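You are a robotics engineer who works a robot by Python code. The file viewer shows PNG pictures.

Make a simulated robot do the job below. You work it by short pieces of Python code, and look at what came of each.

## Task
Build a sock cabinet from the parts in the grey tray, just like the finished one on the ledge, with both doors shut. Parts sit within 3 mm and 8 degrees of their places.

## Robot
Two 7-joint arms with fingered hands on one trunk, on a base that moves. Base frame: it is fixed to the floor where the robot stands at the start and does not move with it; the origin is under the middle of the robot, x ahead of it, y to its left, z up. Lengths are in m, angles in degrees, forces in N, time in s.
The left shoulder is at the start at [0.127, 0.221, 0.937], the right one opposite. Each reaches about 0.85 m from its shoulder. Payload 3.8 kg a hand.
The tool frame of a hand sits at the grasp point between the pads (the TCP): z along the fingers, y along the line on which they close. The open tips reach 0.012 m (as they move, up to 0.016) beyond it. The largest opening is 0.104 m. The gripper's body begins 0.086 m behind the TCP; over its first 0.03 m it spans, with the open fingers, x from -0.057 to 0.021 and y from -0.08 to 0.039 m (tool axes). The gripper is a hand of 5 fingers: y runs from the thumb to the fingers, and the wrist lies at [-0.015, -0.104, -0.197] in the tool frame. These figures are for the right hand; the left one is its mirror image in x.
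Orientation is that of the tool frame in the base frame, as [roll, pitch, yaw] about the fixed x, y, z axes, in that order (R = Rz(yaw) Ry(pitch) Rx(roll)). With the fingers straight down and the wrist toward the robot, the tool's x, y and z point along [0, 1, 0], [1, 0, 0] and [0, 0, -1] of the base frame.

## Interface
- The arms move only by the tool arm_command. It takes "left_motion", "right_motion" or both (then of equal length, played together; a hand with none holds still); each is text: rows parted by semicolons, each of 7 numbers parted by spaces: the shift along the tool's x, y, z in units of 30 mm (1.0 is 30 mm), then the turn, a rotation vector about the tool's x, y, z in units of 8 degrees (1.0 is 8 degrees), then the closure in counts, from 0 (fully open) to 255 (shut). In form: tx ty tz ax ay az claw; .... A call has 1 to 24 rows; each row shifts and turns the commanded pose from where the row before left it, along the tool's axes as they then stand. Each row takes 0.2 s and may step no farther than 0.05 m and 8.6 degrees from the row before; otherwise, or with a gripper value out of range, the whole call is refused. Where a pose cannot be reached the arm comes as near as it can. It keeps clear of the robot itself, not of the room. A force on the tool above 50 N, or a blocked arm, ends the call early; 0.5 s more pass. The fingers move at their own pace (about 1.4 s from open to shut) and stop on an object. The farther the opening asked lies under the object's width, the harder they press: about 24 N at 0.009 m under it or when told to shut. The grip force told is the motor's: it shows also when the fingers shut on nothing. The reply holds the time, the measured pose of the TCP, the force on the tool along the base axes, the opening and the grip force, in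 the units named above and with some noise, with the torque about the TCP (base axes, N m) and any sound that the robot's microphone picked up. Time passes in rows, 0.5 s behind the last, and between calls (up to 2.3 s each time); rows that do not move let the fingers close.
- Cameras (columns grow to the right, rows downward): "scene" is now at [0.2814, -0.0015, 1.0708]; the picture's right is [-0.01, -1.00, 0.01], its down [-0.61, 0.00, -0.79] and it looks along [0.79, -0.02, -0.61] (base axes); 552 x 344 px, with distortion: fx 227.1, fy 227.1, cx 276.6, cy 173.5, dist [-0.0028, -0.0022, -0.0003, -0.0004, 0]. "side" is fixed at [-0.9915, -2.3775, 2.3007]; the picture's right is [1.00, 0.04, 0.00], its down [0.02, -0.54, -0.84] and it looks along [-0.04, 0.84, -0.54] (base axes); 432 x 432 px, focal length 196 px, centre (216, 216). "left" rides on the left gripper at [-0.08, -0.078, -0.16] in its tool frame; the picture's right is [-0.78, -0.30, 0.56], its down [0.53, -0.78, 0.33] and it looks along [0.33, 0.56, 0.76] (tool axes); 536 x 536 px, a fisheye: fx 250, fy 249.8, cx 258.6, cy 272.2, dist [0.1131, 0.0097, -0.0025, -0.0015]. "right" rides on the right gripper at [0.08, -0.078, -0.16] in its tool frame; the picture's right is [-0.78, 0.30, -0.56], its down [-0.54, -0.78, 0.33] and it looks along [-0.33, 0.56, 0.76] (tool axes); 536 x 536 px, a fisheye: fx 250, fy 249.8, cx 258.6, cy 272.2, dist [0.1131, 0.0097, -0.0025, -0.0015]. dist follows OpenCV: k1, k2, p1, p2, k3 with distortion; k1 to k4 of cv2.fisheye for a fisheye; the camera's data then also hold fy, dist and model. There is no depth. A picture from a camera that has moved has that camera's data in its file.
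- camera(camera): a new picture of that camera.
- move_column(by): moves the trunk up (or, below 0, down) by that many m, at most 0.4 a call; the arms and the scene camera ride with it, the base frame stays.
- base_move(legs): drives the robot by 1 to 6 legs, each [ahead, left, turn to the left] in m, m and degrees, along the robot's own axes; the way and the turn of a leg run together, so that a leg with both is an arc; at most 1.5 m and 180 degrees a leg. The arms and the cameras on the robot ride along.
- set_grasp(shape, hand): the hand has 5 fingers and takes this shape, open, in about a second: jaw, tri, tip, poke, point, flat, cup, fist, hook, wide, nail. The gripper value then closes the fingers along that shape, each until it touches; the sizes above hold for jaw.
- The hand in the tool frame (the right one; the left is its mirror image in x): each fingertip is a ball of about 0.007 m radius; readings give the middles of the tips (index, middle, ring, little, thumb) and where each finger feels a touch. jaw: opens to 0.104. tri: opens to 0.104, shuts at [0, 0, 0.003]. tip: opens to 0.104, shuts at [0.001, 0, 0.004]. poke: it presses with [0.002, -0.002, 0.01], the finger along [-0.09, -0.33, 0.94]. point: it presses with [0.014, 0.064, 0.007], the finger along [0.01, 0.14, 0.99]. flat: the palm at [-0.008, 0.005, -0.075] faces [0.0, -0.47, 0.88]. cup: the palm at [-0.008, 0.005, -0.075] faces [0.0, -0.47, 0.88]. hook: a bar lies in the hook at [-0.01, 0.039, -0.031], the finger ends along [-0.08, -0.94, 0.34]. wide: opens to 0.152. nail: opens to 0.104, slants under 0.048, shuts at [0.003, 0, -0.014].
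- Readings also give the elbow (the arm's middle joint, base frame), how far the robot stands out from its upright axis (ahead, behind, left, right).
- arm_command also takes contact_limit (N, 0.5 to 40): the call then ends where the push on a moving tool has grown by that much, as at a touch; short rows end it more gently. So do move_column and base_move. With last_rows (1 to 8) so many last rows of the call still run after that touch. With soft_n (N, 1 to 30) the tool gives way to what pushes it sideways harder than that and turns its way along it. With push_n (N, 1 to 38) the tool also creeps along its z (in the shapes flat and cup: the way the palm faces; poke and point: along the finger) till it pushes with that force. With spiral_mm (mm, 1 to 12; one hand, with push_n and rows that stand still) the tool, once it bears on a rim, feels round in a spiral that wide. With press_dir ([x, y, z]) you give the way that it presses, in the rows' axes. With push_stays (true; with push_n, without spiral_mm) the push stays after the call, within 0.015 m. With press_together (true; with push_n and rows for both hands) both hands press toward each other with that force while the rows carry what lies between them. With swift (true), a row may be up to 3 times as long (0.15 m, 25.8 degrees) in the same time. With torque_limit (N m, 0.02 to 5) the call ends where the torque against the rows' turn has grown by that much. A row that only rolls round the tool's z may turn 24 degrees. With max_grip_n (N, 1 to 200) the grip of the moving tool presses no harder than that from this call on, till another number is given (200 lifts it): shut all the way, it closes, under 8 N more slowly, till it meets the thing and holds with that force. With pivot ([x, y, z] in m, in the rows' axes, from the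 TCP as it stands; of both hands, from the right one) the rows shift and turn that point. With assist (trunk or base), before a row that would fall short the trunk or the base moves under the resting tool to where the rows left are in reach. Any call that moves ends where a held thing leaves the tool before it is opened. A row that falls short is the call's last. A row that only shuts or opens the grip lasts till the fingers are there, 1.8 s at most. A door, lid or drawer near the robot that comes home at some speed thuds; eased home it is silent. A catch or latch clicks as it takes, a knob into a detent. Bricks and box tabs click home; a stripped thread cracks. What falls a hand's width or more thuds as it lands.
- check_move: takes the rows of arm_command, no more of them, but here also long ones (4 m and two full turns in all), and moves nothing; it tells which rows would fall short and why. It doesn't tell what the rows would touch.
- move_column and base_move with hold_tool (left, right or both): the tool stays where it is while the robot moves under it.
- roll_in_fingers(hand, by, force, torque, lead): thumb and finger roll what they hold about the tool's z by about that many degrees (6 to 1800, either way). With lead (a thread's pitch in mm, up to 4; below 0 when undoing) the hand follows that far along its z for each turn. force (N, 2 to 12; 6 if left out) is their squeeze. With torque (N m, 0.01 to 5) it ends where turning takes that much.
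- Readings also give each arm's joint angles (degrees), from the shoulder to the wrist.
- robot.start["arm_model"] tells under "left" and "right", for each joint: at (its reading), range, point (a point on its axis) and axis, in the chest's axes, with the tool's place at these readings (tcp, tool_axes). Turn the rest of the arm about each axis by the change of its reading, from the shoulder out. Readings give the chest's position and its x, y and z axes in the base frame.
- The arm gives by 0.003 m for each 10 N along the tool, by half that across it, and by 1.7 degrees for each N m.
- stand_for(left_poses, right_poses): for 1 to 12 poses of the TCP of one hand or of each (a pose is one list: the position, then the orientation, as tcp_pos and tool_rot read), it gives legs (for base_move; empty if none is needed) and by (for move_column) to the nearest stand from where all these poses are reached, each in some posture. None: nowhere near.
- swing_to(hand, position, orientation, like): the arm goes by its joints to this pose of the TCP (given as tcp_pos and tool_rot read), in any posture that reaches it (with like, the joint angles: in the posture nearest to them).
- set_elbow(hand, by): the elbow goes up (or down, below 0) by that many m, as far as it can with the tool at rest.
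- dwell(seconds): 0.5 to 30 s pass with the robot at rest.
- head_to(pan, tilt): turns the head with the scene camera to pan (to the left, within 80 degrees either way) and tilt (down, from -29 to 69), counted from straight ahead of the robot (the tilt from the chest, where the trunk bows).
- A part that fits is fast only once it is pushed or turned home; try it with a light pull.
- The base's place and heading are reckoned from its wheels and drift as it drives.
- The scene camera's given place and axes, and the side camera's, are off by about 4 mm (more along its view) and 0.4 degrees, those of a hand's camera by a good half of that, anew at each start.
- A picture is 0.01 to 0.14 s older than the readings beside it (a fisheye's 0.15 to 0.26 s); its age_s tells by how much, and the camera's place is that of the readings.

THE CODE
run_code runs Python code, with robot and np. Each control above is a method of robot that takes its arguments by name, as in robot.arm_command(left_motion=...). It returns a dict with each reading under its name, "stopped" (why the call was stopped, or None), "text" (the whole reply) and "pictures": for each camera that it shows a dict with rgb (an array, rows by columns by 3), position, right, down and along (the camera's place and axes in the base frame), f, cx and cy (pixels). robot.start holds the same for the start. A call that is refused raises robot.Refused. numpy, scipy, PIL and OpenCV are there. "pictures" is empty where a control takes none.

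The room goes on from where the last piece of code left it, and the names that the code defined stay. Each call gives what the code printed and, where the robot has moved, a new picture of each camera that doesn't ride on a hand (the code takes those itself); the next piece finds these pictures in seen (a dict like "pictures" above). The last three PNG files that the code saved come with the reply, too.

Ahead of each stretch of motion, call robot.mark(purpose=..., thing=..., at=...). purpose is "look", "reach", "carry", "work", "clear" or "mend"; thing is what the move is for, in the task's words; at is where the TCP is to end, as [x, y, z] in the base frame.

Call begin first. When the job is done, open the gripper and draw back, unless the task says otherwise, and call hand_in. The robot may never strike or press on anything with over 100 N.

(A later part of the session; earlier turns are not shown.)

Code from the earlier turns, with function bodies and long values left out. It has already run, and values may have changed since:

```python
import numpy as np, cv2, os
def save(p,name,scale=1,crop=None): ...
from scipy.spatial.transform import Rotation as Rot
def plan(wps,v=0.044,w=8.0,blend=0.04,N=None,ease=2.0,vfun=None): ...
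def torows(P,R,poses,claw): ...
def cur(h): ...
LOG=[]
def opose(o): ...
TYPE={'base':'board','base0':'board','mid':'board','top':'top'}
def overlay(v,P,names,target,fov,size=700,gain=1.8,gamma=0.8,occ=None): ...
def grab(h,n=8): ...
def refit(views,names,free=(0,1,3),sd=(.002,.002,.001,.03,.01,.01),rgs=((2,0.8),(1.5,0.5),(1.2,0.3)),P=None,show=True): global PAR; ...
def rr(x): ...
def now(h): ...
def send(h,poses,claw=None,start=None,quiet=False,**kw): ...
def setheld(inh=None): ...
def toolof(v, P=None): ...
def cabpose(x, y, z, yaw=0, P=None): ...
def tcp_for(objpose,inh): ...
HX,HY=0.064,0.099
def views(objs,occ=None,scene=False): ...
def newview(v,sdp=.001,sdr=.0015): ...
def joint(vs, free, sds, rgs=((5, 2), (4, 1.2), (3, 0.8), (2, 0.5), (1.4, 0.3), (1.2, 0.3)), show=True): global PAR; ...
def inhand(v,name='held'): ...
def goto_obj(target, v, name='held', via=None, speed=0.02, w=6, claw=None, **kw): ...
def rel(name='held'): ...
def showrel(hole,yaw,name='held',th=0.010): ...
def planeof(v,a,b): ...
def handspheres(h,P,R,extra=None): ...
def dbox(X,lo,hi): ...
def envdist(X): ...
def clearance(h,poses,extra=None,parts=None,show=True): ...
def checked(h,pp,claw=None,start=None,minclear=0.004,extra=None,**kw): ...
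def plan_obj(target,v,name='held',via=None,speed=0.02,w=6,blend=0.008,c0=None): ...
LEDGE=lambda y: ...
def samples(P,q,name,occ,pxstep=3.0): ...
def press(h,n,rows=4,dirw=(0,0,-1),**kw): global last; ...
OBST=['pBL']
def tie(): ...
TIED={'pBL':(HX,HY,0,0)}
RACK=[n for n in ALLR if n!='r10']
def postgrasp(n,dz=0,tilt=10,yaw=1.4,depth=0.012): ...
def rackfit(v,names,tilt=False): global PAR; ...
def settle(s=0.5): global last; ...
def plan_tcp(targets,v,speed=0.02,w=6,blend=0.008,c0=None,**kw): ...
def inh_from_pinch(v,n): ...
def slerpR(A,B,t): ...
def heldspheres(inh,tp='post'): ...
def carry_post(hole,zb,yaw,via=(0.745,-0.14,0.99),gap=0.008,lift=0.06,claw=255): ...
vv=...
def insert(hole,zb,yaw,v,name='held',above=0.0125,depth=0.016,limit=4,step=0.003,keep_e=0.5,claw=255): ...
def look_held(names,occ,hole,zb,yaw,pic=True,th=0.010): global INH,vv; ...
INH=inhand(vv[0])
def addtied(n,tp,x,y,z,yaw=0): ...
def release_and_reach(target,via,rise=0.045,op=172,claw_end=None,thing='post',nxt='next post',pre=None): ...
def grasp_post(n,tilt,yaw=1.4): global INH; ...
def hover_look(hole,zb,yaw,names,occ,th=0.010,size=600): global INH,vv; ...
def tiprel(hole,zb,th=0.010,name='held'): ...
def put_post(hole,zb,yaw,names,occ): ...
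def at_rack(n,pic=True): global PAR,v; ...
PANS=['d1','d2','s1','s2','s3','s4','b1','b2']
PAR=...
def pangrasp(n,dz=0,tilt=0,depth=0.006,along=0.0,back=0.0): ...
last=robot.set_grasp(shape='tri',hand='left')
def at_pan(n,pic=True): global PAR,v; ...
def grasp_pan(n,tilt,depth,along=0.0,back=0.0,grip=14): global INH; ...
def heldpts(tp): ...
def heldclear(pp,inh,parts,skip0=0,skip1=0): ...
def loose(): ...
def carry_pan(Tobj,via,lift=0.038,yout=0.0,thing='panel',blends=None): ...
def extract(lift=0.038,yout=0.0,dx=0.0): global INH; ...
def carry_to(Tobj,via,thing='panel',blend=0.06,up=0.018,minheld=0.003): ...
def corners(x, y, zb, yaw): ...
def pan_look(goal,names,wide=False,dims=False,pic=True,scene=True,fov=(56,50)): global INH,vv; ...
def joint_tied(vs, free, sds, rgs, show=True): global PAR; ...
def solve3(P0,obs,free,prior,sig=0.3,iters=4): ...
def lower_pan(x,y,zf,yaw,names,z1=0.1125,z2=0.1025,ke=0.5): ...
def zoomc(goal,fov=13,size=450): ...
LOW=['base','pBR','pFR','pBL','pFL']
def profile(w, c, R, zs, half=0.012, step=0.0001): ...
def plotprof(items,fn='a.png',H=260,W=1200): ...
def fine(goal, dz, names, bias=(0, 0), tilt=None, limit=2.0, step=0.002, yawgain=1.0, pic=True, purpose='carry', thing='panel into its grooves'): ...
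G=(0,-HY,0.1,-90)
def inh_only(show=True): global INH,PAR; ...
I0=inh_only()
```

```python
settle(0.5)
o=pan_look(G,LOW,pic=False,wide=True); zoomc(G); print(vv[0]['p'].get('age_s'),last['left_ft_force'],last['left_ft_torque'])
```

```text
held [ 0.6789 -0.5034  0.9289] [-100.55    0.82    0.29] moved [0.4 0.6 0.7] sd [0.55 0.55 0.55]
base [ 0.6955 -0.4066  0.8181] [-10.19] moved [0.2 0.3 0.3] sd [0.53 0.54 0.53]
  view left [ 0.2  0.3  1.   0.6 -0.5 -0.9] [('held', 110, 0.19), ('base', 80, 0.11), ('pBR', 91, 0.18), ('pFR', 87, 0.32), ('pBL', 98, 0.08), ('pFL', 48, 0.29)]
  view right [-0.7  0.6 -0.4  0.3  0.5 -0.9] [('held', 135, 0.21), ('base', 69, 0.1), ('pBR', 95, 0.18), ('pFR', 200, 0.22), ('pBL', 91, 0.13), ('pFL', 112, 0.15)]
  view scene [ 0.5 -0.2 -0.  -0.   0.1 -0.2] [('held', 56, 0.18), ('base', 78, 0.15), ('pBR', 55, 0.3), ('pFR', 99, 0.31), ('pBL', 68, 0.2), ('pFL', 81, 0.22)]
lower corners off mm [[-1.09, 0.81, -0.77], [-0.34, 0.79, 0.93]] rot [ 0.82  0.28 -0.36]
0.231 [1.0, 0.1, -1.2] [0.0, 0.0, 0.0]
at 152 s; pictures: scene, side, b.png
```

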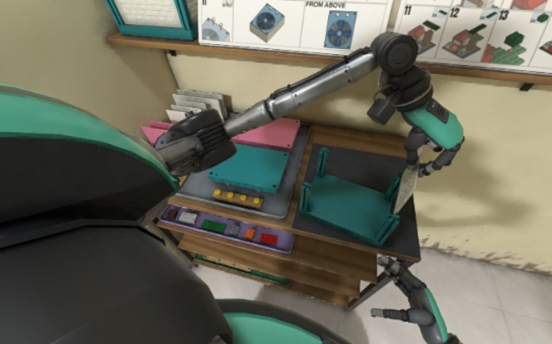

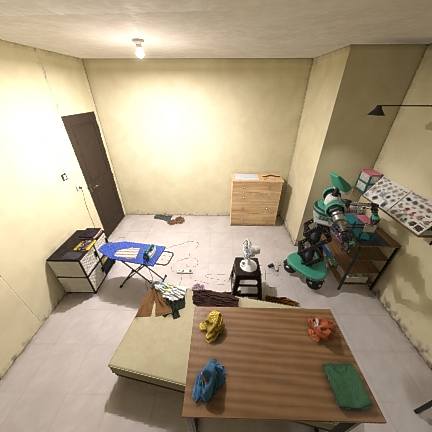

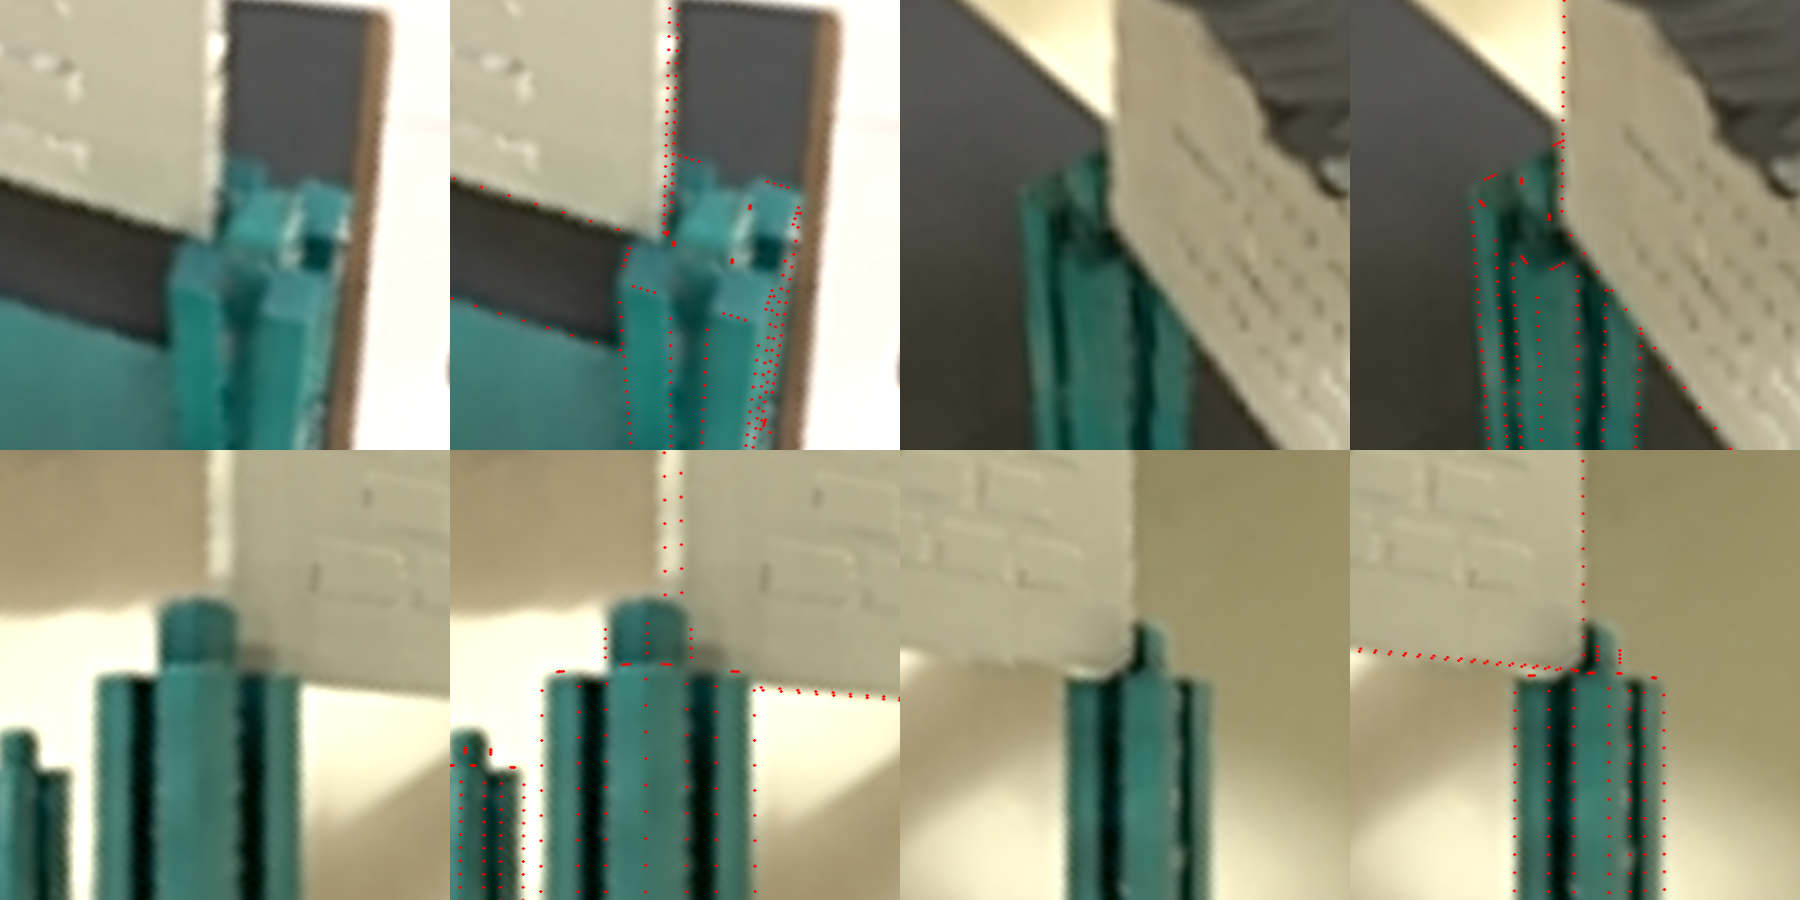

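```python
def fine(goal,dz,names,bias=(0,0),tilt=None,limit=2.0,step=0.002,yawgain=1.0,pic=True,purpose='carry',thing='panel into its grooves',still=2,first=0.0):
    # shift and yaw the held panel so that its lower edge lies on the goal line, then go down by dz
    x,y,zb,yaw=goal; G,Rg=cabpose(x,y,zb,yaw); c,Ro=opose(PAR['held']); d=Rg.T@(c-G); rv=np.degrees(Rot.from_matrix(Rg.T@Ro).as_rotvec())
    dR=Rot.from_rotvec(np.radians(Rg@np.array([0 if tilt is None else tilt-rv[0],0,-rv[2]*yawgain]))).as_matrix()
    Pm,Rm=toolof(vv[0]); cn=c-Rg@np.array([d[0]-bias[0],d[1]-bias[1],0]); Pn=cn+dR@(Pm-c); c0=now('left'); T=(c0[0]+Pn-Pm,dR@c0[1])
    n=int(np.ceil(abs(dz-first)/step)); pp=[(T[0]-[0,0,first],T[1])]+[(T[0]-[0,0,first+(dz-first)*k/n],T[1]) for k in range(1,n+1)]; pp+=[pp[-1]]*still
    robot.mark(purpose=purpose,thing=thing,at=pp[-1][0].tolist())
    r=send('left',pp,255,start=c0,contact_limit=limit,quiet=True); print('t',r['time_s'],'stopped',r['stopped'],'F',r['left_ft_force'],'T',r['left_ft_torque'],'err',((cur('left')[0]-pp[-1][0])*1000).round(1))
    if r['stopped']: settle(0.5)
    o=pan_look(goal,names,pic=False,wide=False)
    if pic: zoomc(goal)
    return o
o=fine(G,0.0035,LOW,yawgain=0.5,bias=(0,0.0002))
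```

```text
t 153.7 stopped None F [-0.2, -0.1, -0.9] T [-0.03, 0.02, 0.02] err [-0.8  0.5  1.4]
lower corners off mm [[-0.4, -0.71, -3.45], [0.66, -0.72, -2.09]] rot [ 0.66  0.24 -0.52]
at 154 s; pictures: scene, side, b.png
```

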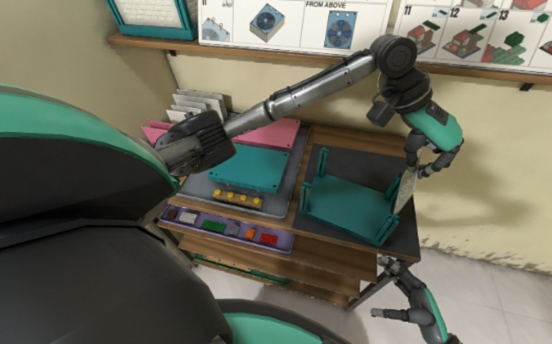

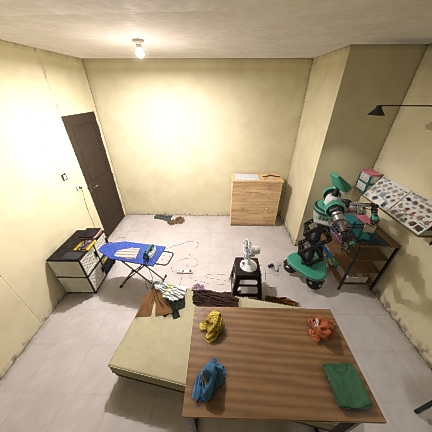

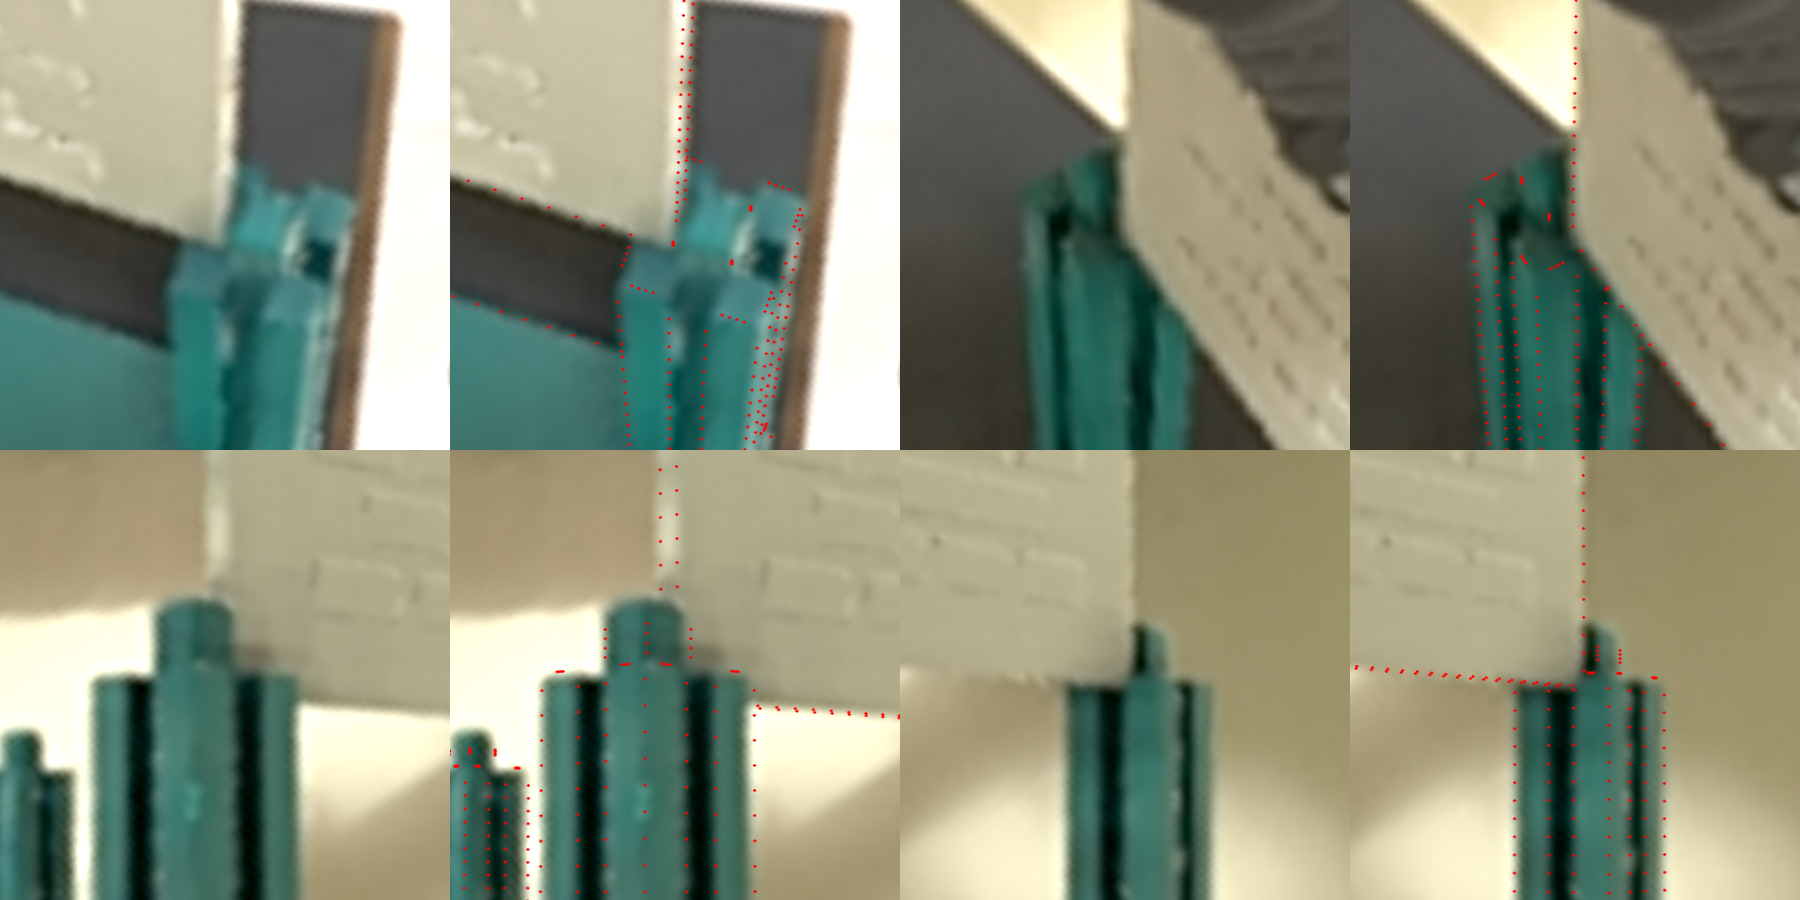

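```python
def slide_home(goal,names,extra=0.0015,limit=3.0,pic=True,thing='panel down its grooves'):
    x,y,zb,yaw=goal; zf=zb-0.1; c0=now('left'); T=cabpose(x,y,zf-extra,yaw); c,Ro=opose(PAR['held']); Pm,Rm=toolof(vv[0])
    Pn,Rn=tcp_for(T,(Rm.T@(c-Pm),Rm.T@Ro)); E=(c0[0]+Pn-Pm,Rn@Rm.T@c0[1]); D=c0[0][2]-E[0][2]
    s=np.concatenate([[0.002,0.005],np.linspace(0.01,D-0.008,int(np.ceil((D-0.018)/0.005))+1),[D-0.005,D-0.0025,D]])[-22:]
    pp=[]
    for d in s:
        k=min(1,d/0.03); pp.append((np.array([*(c0[0]+(E[0]-c0[0])*k)[:2],c0[0][2]-d]),slerpR(c0[1],E[1],k)))
    robot.mark(purpose='work',thing=thing,at=E[0].tolist())
    r=checked('left',pp+[pp[-1]]*2,255,start=c0,contact_limit=limit)
    if r is None: return None
    if r['stopped']: settle(0.5)
    return pan_look((x,y,zf,yaw),names,pic=pic,wide=False)
o=slide_home(G,LOW)
```

```text
clear mm: pBR 50 (row 21, s9), pFR 57 (row 21, s7), poster 82 (row 12, s0)
t=158.9 stopped=stopped in row 24 (left hand): the force on the tool changed by as much as was asked; the commanded pose now lies on the row's line, as far along as the tool got
L pos [0.6781, -0.5027, 0.9238] rot [176.8, -4.5, -13.1] F [-0.5, -0.1, 1.0] T [-0.01, 0.02, -0.02] w 0.0001 gf 14.0 q [46.2, 28.1, -49.2, 95.1, 70.9, -69.3, -39.7] elbow [0.5549, -0.102, 1.0545]
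left_mean force: [0.4, 0.3, 3.03]
left_touch: [[-0.0092, 0.0023, 0.0031], [0.0078, 0.0016, 0.0044], -, -, [-0.0005, -0.0013, 0.0034]]
right_mean force: [0.52, 0.29, 0.35]
left joints allow a turn about the tool's z of: [140.0, -140.0]
stops so far: 2
stopped in row 24 (left hand): the force on the tool changed by as much as was asked; the commanded pose now lies on the row's line, as far along as the tool got
  err mm [-0.7 -0.5  1.3] deg [-0.04 -0.18 -0.08]
lower corners off mm [[0.11, -0.4, 1.58], [-0.59, -0.4, 1.23]] rot [-0.17 -0.33  0.34]
at 159 s; pictures: scene, side, a.png
```

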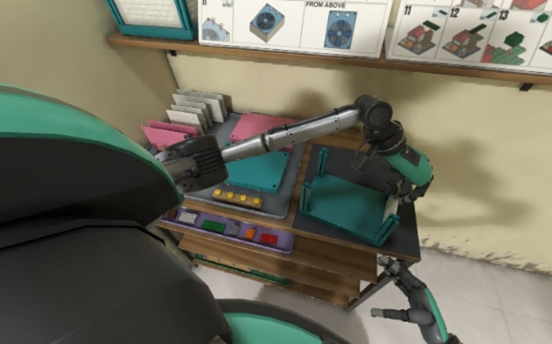

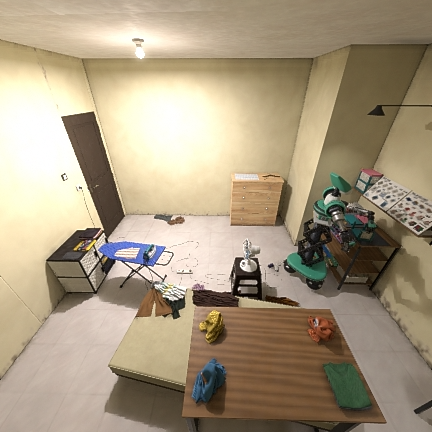

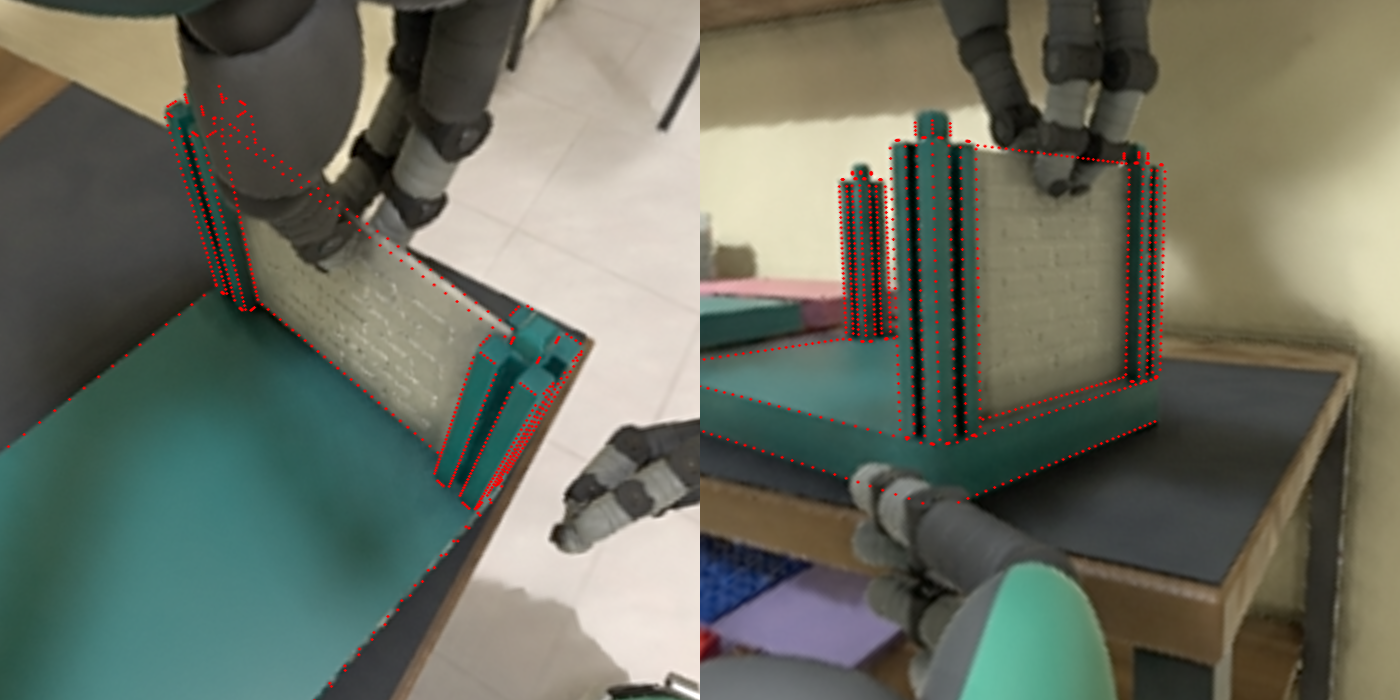

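```python
addtied('s1','side',0,-HY,0.0005,-90)
tgt=pangrasp('s2',0.024,4)
c0=now('left'); wps=[c0,(c0[0]+[0,0,0.035],c0[1])]+[(np.array(p,float),slerpR(c0[1],tgt[1],t)) for p,t in [((0.72,-0.30,0.985),0.25),((0.76,-0.08,0.975),0.6),((0.82,0.14,0.955),1.0)]]+[tgt]
pp=plan(wps,blend=[0.018,0.07,0.07,0.03],v=0.046,vfun=lambda p:0.018+0.6*min(np.linalg.norm(p-tgt[0]),np.linalg.norm(p-c0[0])))
print(len(pp),tgt[0]); clearance('left',pp,parts=OBST+RACK+PANS)
print(robot.check_move(left_motion=';'.join(torows(*c0,pp[:24],220)))['text'][:600])
```

```text
19 [0.855  0.1767 0.9345]
clear mm: ledge 19 (row 18, s1), model 38 (row 18, s1), s1 58 (row 0, s7)
every row is in reach
left fingertips at the last pose, as now bent (base frame): [[0.863, 0.168, 0.929], [0.861, 0.185, 0.931], [0.85, 0.197, 1.002], [0.849, 0.209, 1.007], [0.849, 0.176, 0.931]]
at 159 s; pictures: scene, side
```

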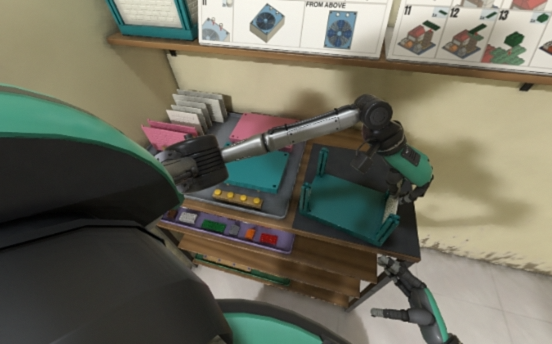

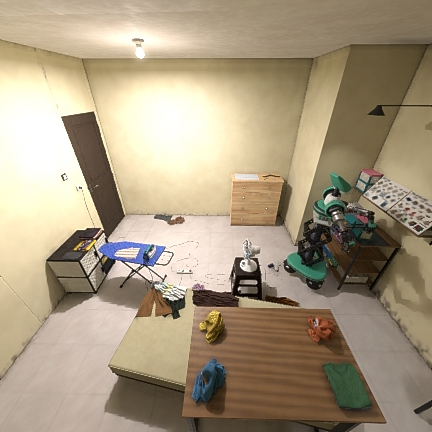

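```python
def go_next(target,via,rise=0.035,op=215,claw_end=226,thing='panel',nxt='next panel',blend=None,minclear=0.004,v=0.046,away=None):
    c0=now('left'); up=c0[0]+(np.array([0,0,rise]) if away is None else np.array(away))
    wps=[c0,(up,c0[1])]+[(np.array(p,float),slerpR(c0[1],target[1],t) if np.isscalar(t) else t) for p,t in via]+[target]
    pp=plan(wps,blend=blend or [0.018]+[0.07]*(len(via)-1)+[0.03],v=v,vfun=lambda p:0.018+0.6*min(np.linalg.norm(p-target[0]),np.linalg.norm(p-c0[0])))+[target]*2
    q=pp if len(pp)<=24 else [pp[int(i)] for i in np.linspace(0,len(pp)-1,24).round()]
    cl=clearance('left',pp,parts=OBST+RACK+PANS); t=robot.check_move(left_motion=';'.join(torows(*c0,q,op)))['text'].split('\n')[0]; print(len(pp),'rows')
    if cl<minclear or not t.startswith('every row'): print('NOT MOVED',t); return None
    robot.mark(purpose='clear',thing=thing,at=up.tolist()); send('left',[c0],op,start=c0,quiet=True)
    robot.mark(purpose='reach',thing=nxt,at=target[0].tolist())
    cl_=[op]*3+list(np.linspace(op,claw_end,max(len(pp)-8,1)))+[claw_end]*5
    return send('left',pp,cl_[:len(pp)],start=c0)
r=go_next(tgt,[((0.72,-0.30,0.985),0.25),((0.76,-0.08,0.975),0.6),((0.82,0.14,0.955),1.0)],thing='right side panel',nxt='second side panel')
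if r: at_pan('s2')
```

```text
clear mm: ledge 19 (row 18, s1), model 38 (row 18, s1), s1 58 (row 0, s7)
21 rows
t=165.5 stopped=None
L pos [0.8529, 0.1791, 0.9337] rot [179.9, -3.8, 91.2] F [0.4, -0.3, -0.5] T [0.0, 0.0, 0.0] w 0.0112 gf 0.1 q [0.7, 99.0, -29.0, 70.8, 110.9, -26.8, -6.8] elbow [0.4527, 0.1175, 1.2685]
left_mean force: [0.57, 0.21, -0.32]
right_mean force: [0.0, -0.16, -0.38]
left joints allow a turn about the tool's z of: [40.0, 0.0]
stops so far: 2
  err mm [-2.1  2.4 -0.8] deg [-0.2  -0.1   0.09]
hand really at [0.853  0.1795 0.9339] reading off by [0.1 0.4 0.2] [('d2', 81, 0.28), ('s2', 49, 0.3), ('s3', 91, 0.43), ('s4', 94, 0.38), ('mid', 38, 0.2), ('top', 105, 0.05)]
s2 [0.8551 0.1767 0.8143] [ 1.1   0.   -0.03] moved mm [ 0.1 -0.2  0. ] sd [0.32 0.15 0.  ] [(52, 0.3)]
at 166 s; pictures: scene, side, a.png
```

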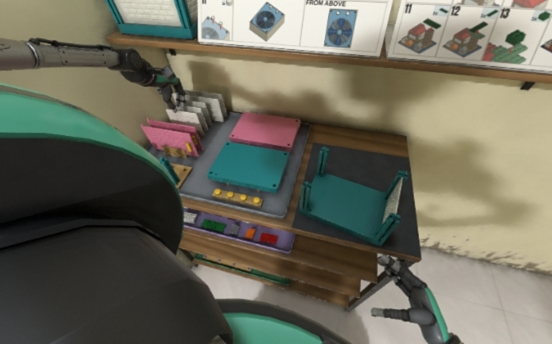

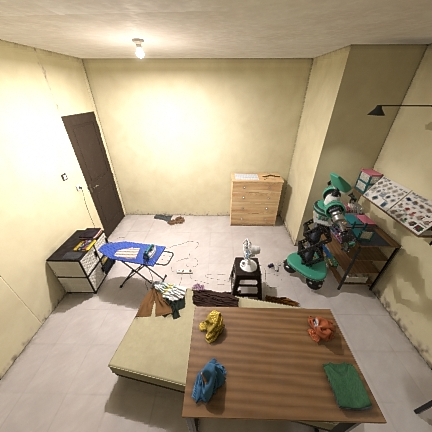

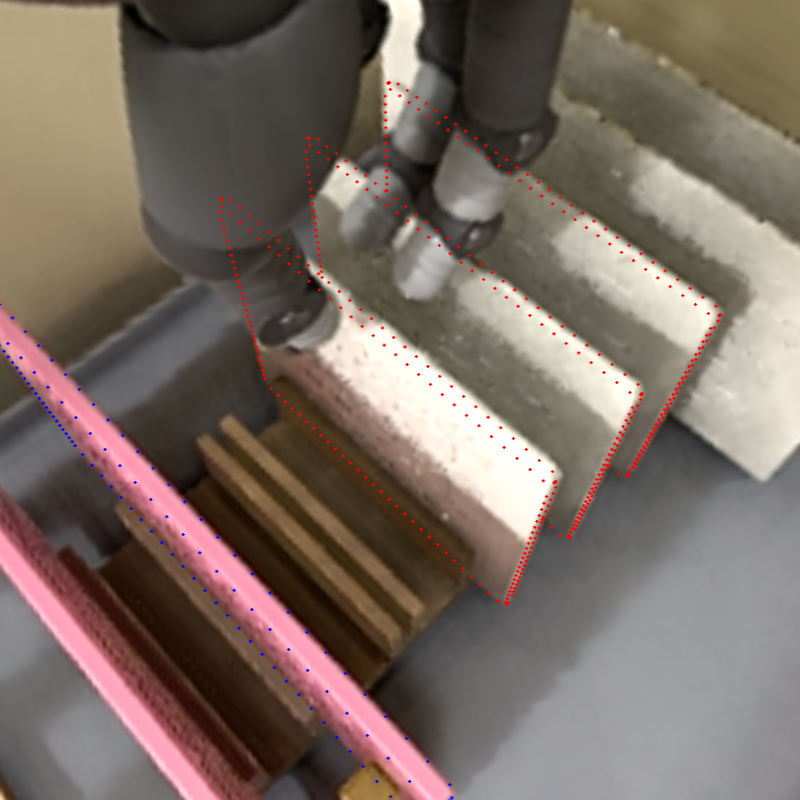

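```python
robot.mark(purpose='reach',thing='second side panel',at=pangrasp('s2',0,4,0.007)[0].tolist())
r=grasp_pan('s2',4,0.007)
def pan_path(Tobj,via,lift=0.03,up=0.012,v=0.048,w=8.0,blends=None,show=True):
    c0=now('left'); Th=tcp_for(Tobj,INH)
    wps=[c0,(c0[0]+[0,0,lift],c0[1])]+[(np.array(p,float),slerpR(c0[1],Th[1],t) if np.isscalar(t) else t) for p,t in via]+[(Th[0]+[0,0,up],Th[1]),Th]
    pp=plan(wps,blend=blends or [0.01]+[0.06]*len(via)+[0.012],v=v,w=w,vfun=lambda p:min(0.014+0.55*np.linalg.norm(p-Th[0]),0.014+0.6*np.linalg.norm(p-c0[0])))
    if show:
        print(len(pp),'rows to',Th[0]); heldclear(pp,INH,OBST+RACK+PANS+loose()); clearance('left',pp,parts=OBST+RACK+PANS)
        q=pp if len(pp)<=24 else [pp[int(i)] for i in np.linspace(0,len(pp)-1,24).round()]
        print(robot.check_move(left_motion=';'.join(torows(*c0,q,255)))['text'].split('\n')[0][:400])
    return pp,c0
pp,c0=pan_path(cabpose(0,HY,0.115,-90),[((0.825,0.075,0.952),0),((0.78,-0.03,0.985),0.1),((0.725,-0.16,1.055),0.62)])
```

```text
clear mm: ledge 22 (row 0, s1), model 40 (row 0, s0), wall 70 (row 0, s9)
t=167.2 stopped=stopped in row 5 (left hand): the force on the tool changed by as much as was asked; the commanded pose now lies on the row's line, as far along as the tool got
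L pos [0.856, 0.1755, 0.9149] rot [-179.9, -4.4, 91.2] F [0.6, -0.4, 0.4] T [-0.01, -0.02, 0.0] w 0.0115 gf 0.0 q [-1.4, 94.0, -23.5, 69.3, 102.3, -28.3, -3.6] elbow [0.458, 0.1165, 1.2415]
left_touch: [-, [0.0081, 0.0289, 0.0023], -, -, -]
left joints allow a turn about the tool's z of: [40.0, 0.0]
stops so far: 2
stopped in row 5 (left hand): the force on the tool changed by as much as was asked; the commanded pose now lies on the row's line, as far along as the tool got
  err mm [0.1 0.6 5.5] deg [0.12 0.15 0.37]
20 rows to [ 0.7134 -0.3089  1.0373]
held clear mm: s2 0 (row 0), d2 5 (row 5), pFL 6 (row 19), pBL 6 (row 19), mid 22 (row 4)
clear mm: ledge 14 (row 1, s1), model 33 (row 1, s1), poster 46 (row 3, s0)
every row is in reach
at 167 s; pictures: scene, side
```

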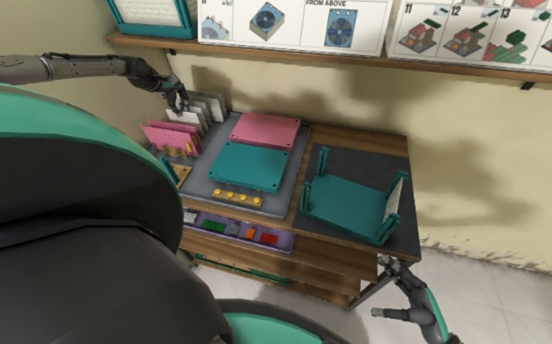

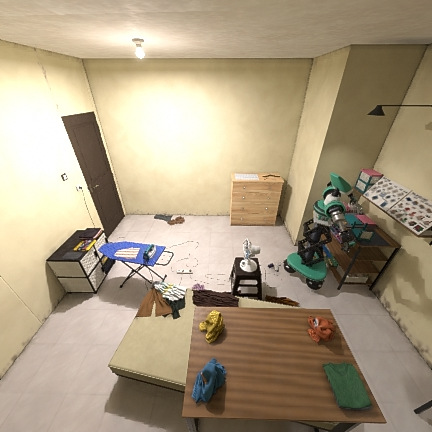

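```python
def close_pan(n,grip=14):
    global INH,PAR
    c0=now('left'); send('left',[c0,c0],255,start=c0,max_grip_n=grip); print(last['left_fingertips'])
    w=dict(p=grab('left'),cam='left',old=0,occ=PANS+RACK); PANS.remove(n); rackfit(w,[k for k in PANS if abs(PAR[k][0]-PAR[n][0])<0.07]+[k for k in('mid','top') if k not in TIED])
    TYPE['held']=TYPE[n]; PAR['held']=PAR[n].copy(); w['objs']=['held']; w['occ']=PANS
    PAR=refit([w],['held'],free=(0,1,3,5),sd=(.001,.001,.001,.02,.01,.04),rgs=((3,0.8),(2,0.6),(1.3,0.3))); INH=inhand(w); print(INH)
    P,R=toolof(w); save(overlay(w,PAR,['held'],P+[0,-0.015,-0.04],50,700,gain=1.5,gamma=0.9,occ=PANS),'a.png')
c0=now('left'); print(c0[0],cur('left')[0]); P=cur('left')[0]
pp=[(c0[0]+[-0.0025,0,0.0005],c0[1])]*2+[(c0[0]+[-0.0025,0,-0.0015],c0[1]),(c0[0]+[-0.0025,0,-0.0035],c0[1])]
r=send('left',pp,[232,237,237,237],start=c0,contact_limit=3)
if cur('left')[0][2]<0.913: close_pan('s2')
```

```text
[0.8559 0.1749 0.916 ] [0.856  0.1755 0.9149]
t=168.7 stopped=None
L pos [0.8542, 0.1747, 0.9098] rot [-179.8, -4.4, 91.2] F [0.0, 0.5, -0.8] T [0.0, 0.01, 0.01] w 0.0089 gf 0.0 q [-1.6, 94.5, -24.8, 69.7, 103.4, -27.2, -3.7] elbow [0.4551, 0.1223, 1.2452]
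left joints allow a turn about the tool's z of: [40.0, 0.0]
stops so far: 2
  err mm [ 0.8 -0.2 -2.7] deg [0.11 0.24 0.38]
t=170.1 stopped=None
L pos [0.8544, 0.1748, 0.91] rot [-179.8, -4.4, 91.2] F [-0.6, 0.1, -0.2] T [0.0, -0.03, 0.01] w 0.0016 gf 13.9 q [-1.6, 94.5, -24.8, 69.7, 103.4, -27.1, -3.7] elbow [0.4551, 0.1223, 1.2452]
left_mean force: [0.24, 0.07, 0.13]
left_touch: [[-0.0089, 0.002, 0.0041], [0.0089, 0.0023, 0.0034], -, -, [-0.0006, -0.002, 0.0012]]
right_mean force: [0.03, -0.2, -0.16]
left joints allow a turn about the tool's z of: [40.0, 0.0]
stops so far: 2
  err mm [ 1.6 -0.2 -2.6] deg [0.11 0.22 0.38]
[[-0.0087, 0.0052, 0.0039], [0.009, 0.0064, 0.0025], [0.0245, -0.0062, -0.0615], [0.0356, -0.0068, -0.0668], [0.0006, -0.0073, 0.0028]]
hand really at [0.854  0.1763 0.9103] reading off by [-0.4  1.5  0.3] [('d2', 87, 0.26), ('s3', 76, 0.3), ('s4', 96, 0.43), ('mid', 35, 0.21), ('top', 97, 0.08)]
held [0.8555 0.1771 0.8143] [ 1.13  0.   -1.03] moved mm [0.3 0.4 0. ] sd [0.32 0.16 0.  ] [(74, 0.19)]
(array([-0.0065,  0.0018,  0.0957]), array([[-0.0004,  0.9971,  0.0755],
       [ 0.9998,  0.002 , -0.0212],
       [-0.0212,  0.0755, -0.9969]]))
at 170 s; pictures: scene, side, a.png
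```

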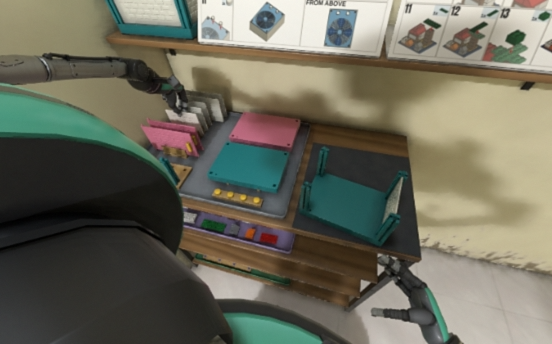

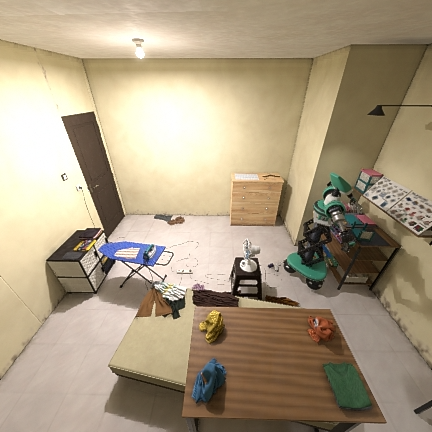

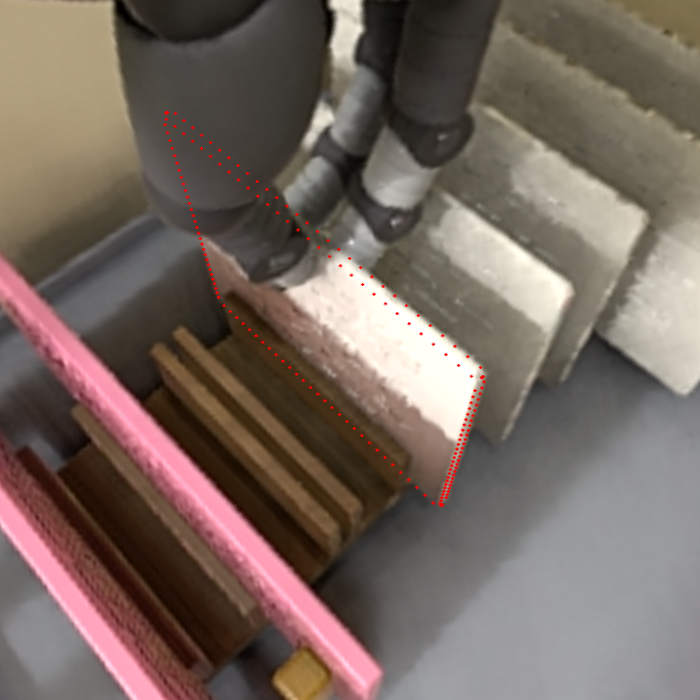

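```python
def run_path(pp,c0,thing,minheld=0.004,skip0=0):
    if heldclear(pp,INH,OBST+RACK+PANS+loose(),skip0=skip0)<minheld: print('NOT MOVED'); return None
    robot.mark(purpose='carry',thing=thing,at=pp[-1][0].tolist()); return checked('left',pp+[pp[-1]]*2,255,start=c0)
pp,c0=pan_path(cabpose(0,HY,0.116,-90),[((0.838,0.06,0.953),0),((0.80,-0.05,0.985),0.1),((0.735,-0.17,1.055),0.62)],lift=0.032)
r=run_path(pp,c0,'side panel to the left posts')
G=(0,HY,0.1,-90); LOW=['base','pBR','pFR','pBL','pFL']
if r: o=pan_look(G,LOW,wide=True,fov=(56,36))
```

```text
20 rows to [ 0.7121 -0.3091  1.0407]
held clear mm: pFL 7 (row 19), pBL 7 (row 19), top 19 (row 4), table 20 (row 0), mid 20 (row 4)
clear mm: ledge 17 (row 2, s1), model 36 (row 2, s1), poster 37 (row 3, s0)
every row is in reach
held clear mm: pFL 7 (row 19), pBL 7 (row 19), top 19 (row 4), table 20 (row 0), mid 20 (row 4)
clear mm: ledge 17 (row 2, s1), model 36 (row 2, s1), poster 37 (row 3, s0)
t=174.6 stopped=None
L pos [0.7101, -0.3057, 1.039] rot [-179.0, -4.4, -10.3] F [0.3, -0.3, -0.6] T [-0.01, 0.01, -0.05] w 0.0012 gf 14.4 q [-39.2, 120.4, 33.9, 110.8, 137.3, -45.1, -61.7] elbow [0.53, 0.0411, 1.3362]
left_mean force: [0.23, -0.07, -0.65]
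left_touch: [[-0.0074, 0.0021, 0.0039], [0.01, 0.0017, 0.0028], -, -, [0.0001, -0.0025, 0.0031]]
right_mean force: [-0.1, -0.04, 0.3]
left joints allow a turn about the tool's z of: [110.0, -40.0]
stops so far: 2
  err mm [-2.   3.4 -1.7] deg [-0.22 -0.03 -0.08]
held [ 0.7154 -0.2995  0.9445] [-98.74   1.94   4.69] moved [4.5 6.5 1.4] sd [0.57 0.55 0.58]
base [ 0.6954 -0.4063  0.8178] [-10.26] moved [ 0.1  0.1 -0.2] sd [0.54 0.54 0.53]
  view left [-0.7 -0.8  0.1 -0.  -0.4 -1.1] [('held', 116, 0.24), ('base', 103, 0.23), ('pBR', 91, 0.21), ('pFR', 123, 0.3), ('pBL', 58, 0.22), ('pFL', 73, 0.35)]
  view right [-0.6  0.8 -0.   0.3  0.3  0.1] [('held', 97, 0.25), ('base', 65, 0.12), ('pBR', 21, 0.19), ('pFR', 189, 0.22), ('pBL', 57, 0.1), ('pFL', 107, 0.14)]
  view scene [ 0.4  0.1  0.6 -0.2  0.  -0.1] [('held', 56, 0.26), ('base', 72, 0.13), ('pBR', 65, 0.37), ('pFR', 93, 0.35), ('pBL', 57, 0.32), ('pFL', 75, 0.32)]
lower corners off mm [[-8.26, 0.7, 13.96], [-11.06, 0.6, 17.94]] rot [1.88 4.72 1.44]
at 175 s; pictures: scene, side, a.png
```

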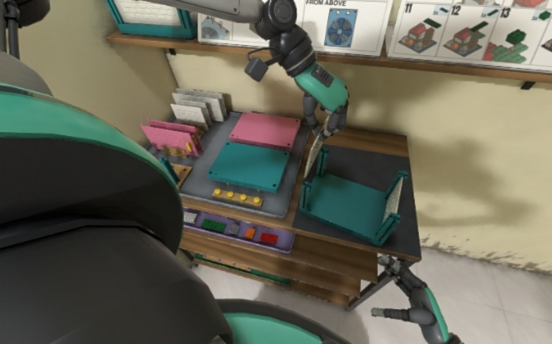

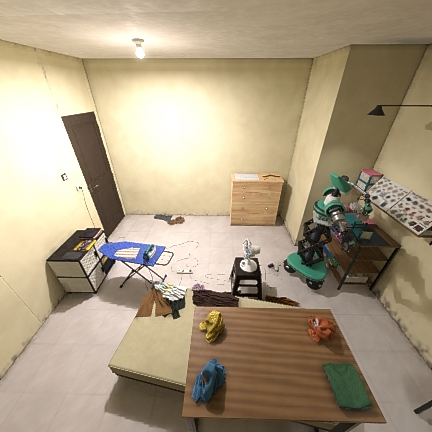

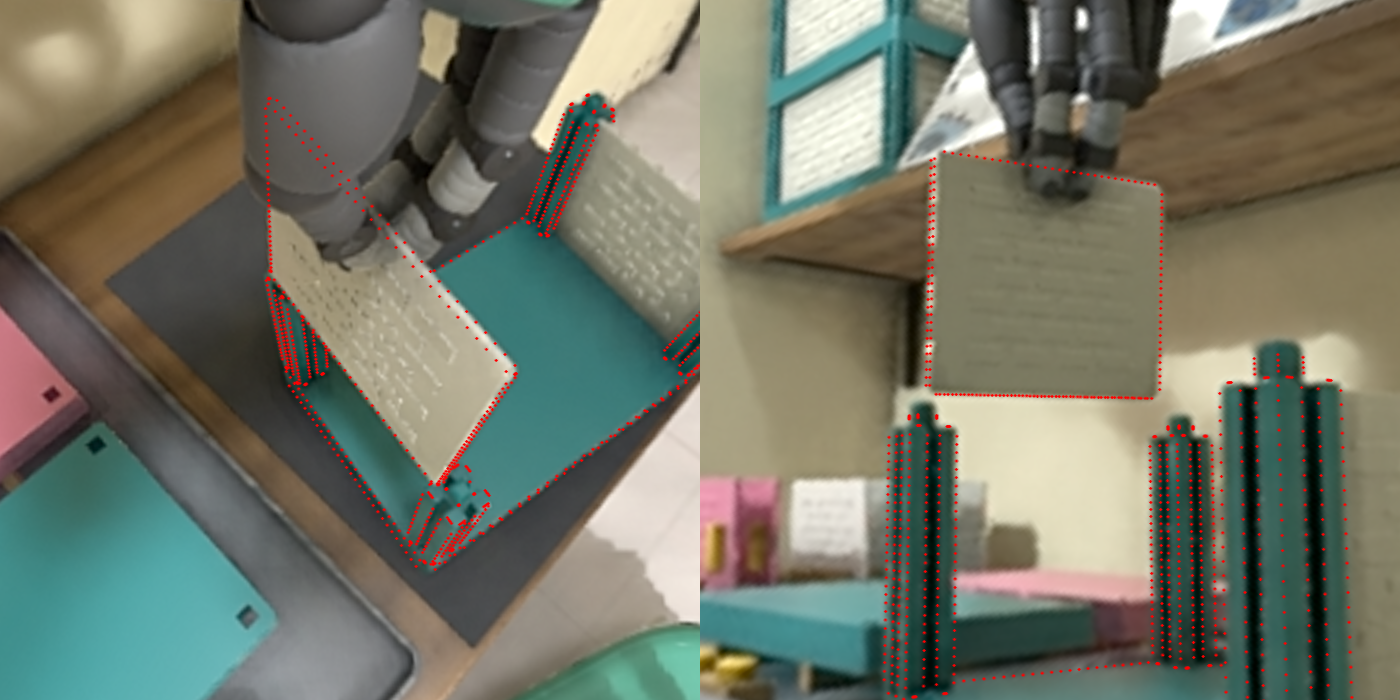

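```python
def lower_pan(goal,names,z1=0.012,z2=0.004,ke=0.5,tilt=0.0,thing='panel into the grooves of the posts'):
    x,y,zb,yaw=goal; c0=now('left'); e=cur('left')[0]-c0[0]; T=cabpose(x,y,zb+z1,yaw); T=(T[0],T[1]@Rot.from_euler('x',tilt,degrees=True).as_matrix())
    pp,_=plan_obj(T,vv[0],speed=0.004,w=2.2,c0=c0)
    pp=[(P+ke*e*np.array([1,1,0])*(i+1)/len(pp),R) for i,(P,R) in enumerate(pp)]
    n=int(np.ceil((z1-z2)/0.003)); dn=[(pp[-1][0]-[0,0,(z1-z2)*k/n],pp[-1][1]) for k in range(1,n+1)]
    robot.mark(purpose='carry',thing=thing,at=dn[-1][0].tolist())
    r=checked('left',pp+dn+[dn[-1]]*2,255,start=c0,contact_limit=2.5)
    if r is None: return None
    if r['stopped']: settle(0.5)
    o=pan_look(goal,names,pic=False,wide=True); zoomc(goal); return o
o=lower_pan(G,LOW)
```

```text
clear mm: poster 67 (row 6, s2), ledge 69 (row 6, s1), pBL 150 (row 6, s9)
t=176.6 stopped=None
L pos [0.7139, -0.3098, 1.0284] rot [176.4, -2.3, -11.3] F [0.2, -0.1, -0.1] T [0.01, -0.03, -0.02] w 0.0012 gf 13.4 q [-45.7, 118.7, 37.6, 107.1, 142.9, -46.3, -69.2] elbow [0.5361, 0.0425, 1.3198]
left_mean force: [-0.08, -0.13, -0.31]
left_touch: [[-0.0074, 0.0017, 0.0037], [0.009, 0.0004, 0.0039], -, -, [-0.0005, -0.0019, 0.0032]]
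right_mean force: [0.21, -0.12, -0.01]
left joints allow a turn about the tool's z of: [110.0, -50.0]
stops so far: 2
  err mm [ 0.8 -0.4 -0.2] deg [-0.11  0.3   0.08]
held [ 0.7151 -0.3094  0.9328] [-100.      0.04    0.42] moved [ 0.6  0.2 -0.1] sd [0.56 0.56 0.58]
base [ 0.6955 -0.4065  0.8181] [-10.25] moved [ 0.1 -0.2  0.3] sd [0.54 0.54 0.53]
  view left [ 0.   0.   0.  -0.3 -0.9 -1.1] [('held', 114, 0.2), ('base', 106, 0.2), ('pBR', 84, 0.15), ('pFR', 128, 0.19), ('pBL', 76, 0.27), ('pFL', 70, 0.38)]
  view right [-0.5  0.7 -0.2  0.5 -0.2  0.3] [('held', 100, 0.28), ('base', 65, 0.12), ('pBR', 20, 0.18), ('pFR', 187, 0.21), ('pBL', 54, 0.11), ('pFL', 123, 0.17)]
  view scene [ 0.5 -0.2  0.6  0.   0.3  0.3] [('held', 55, 0.28), ('base', 72, 0.14), ('pBR', 65, 0.37), ('pFR', 88, 0.35), ('pBL', 47, 0.28), ('pFL', 81, 0.41)]
lower corners off mm [[0.2, 2.01, 3.97], [-0.31, 2.01, 4.05]] rot [0.04 0.42 0.24]
at 177 s; pictures: scene, side, b.png
```

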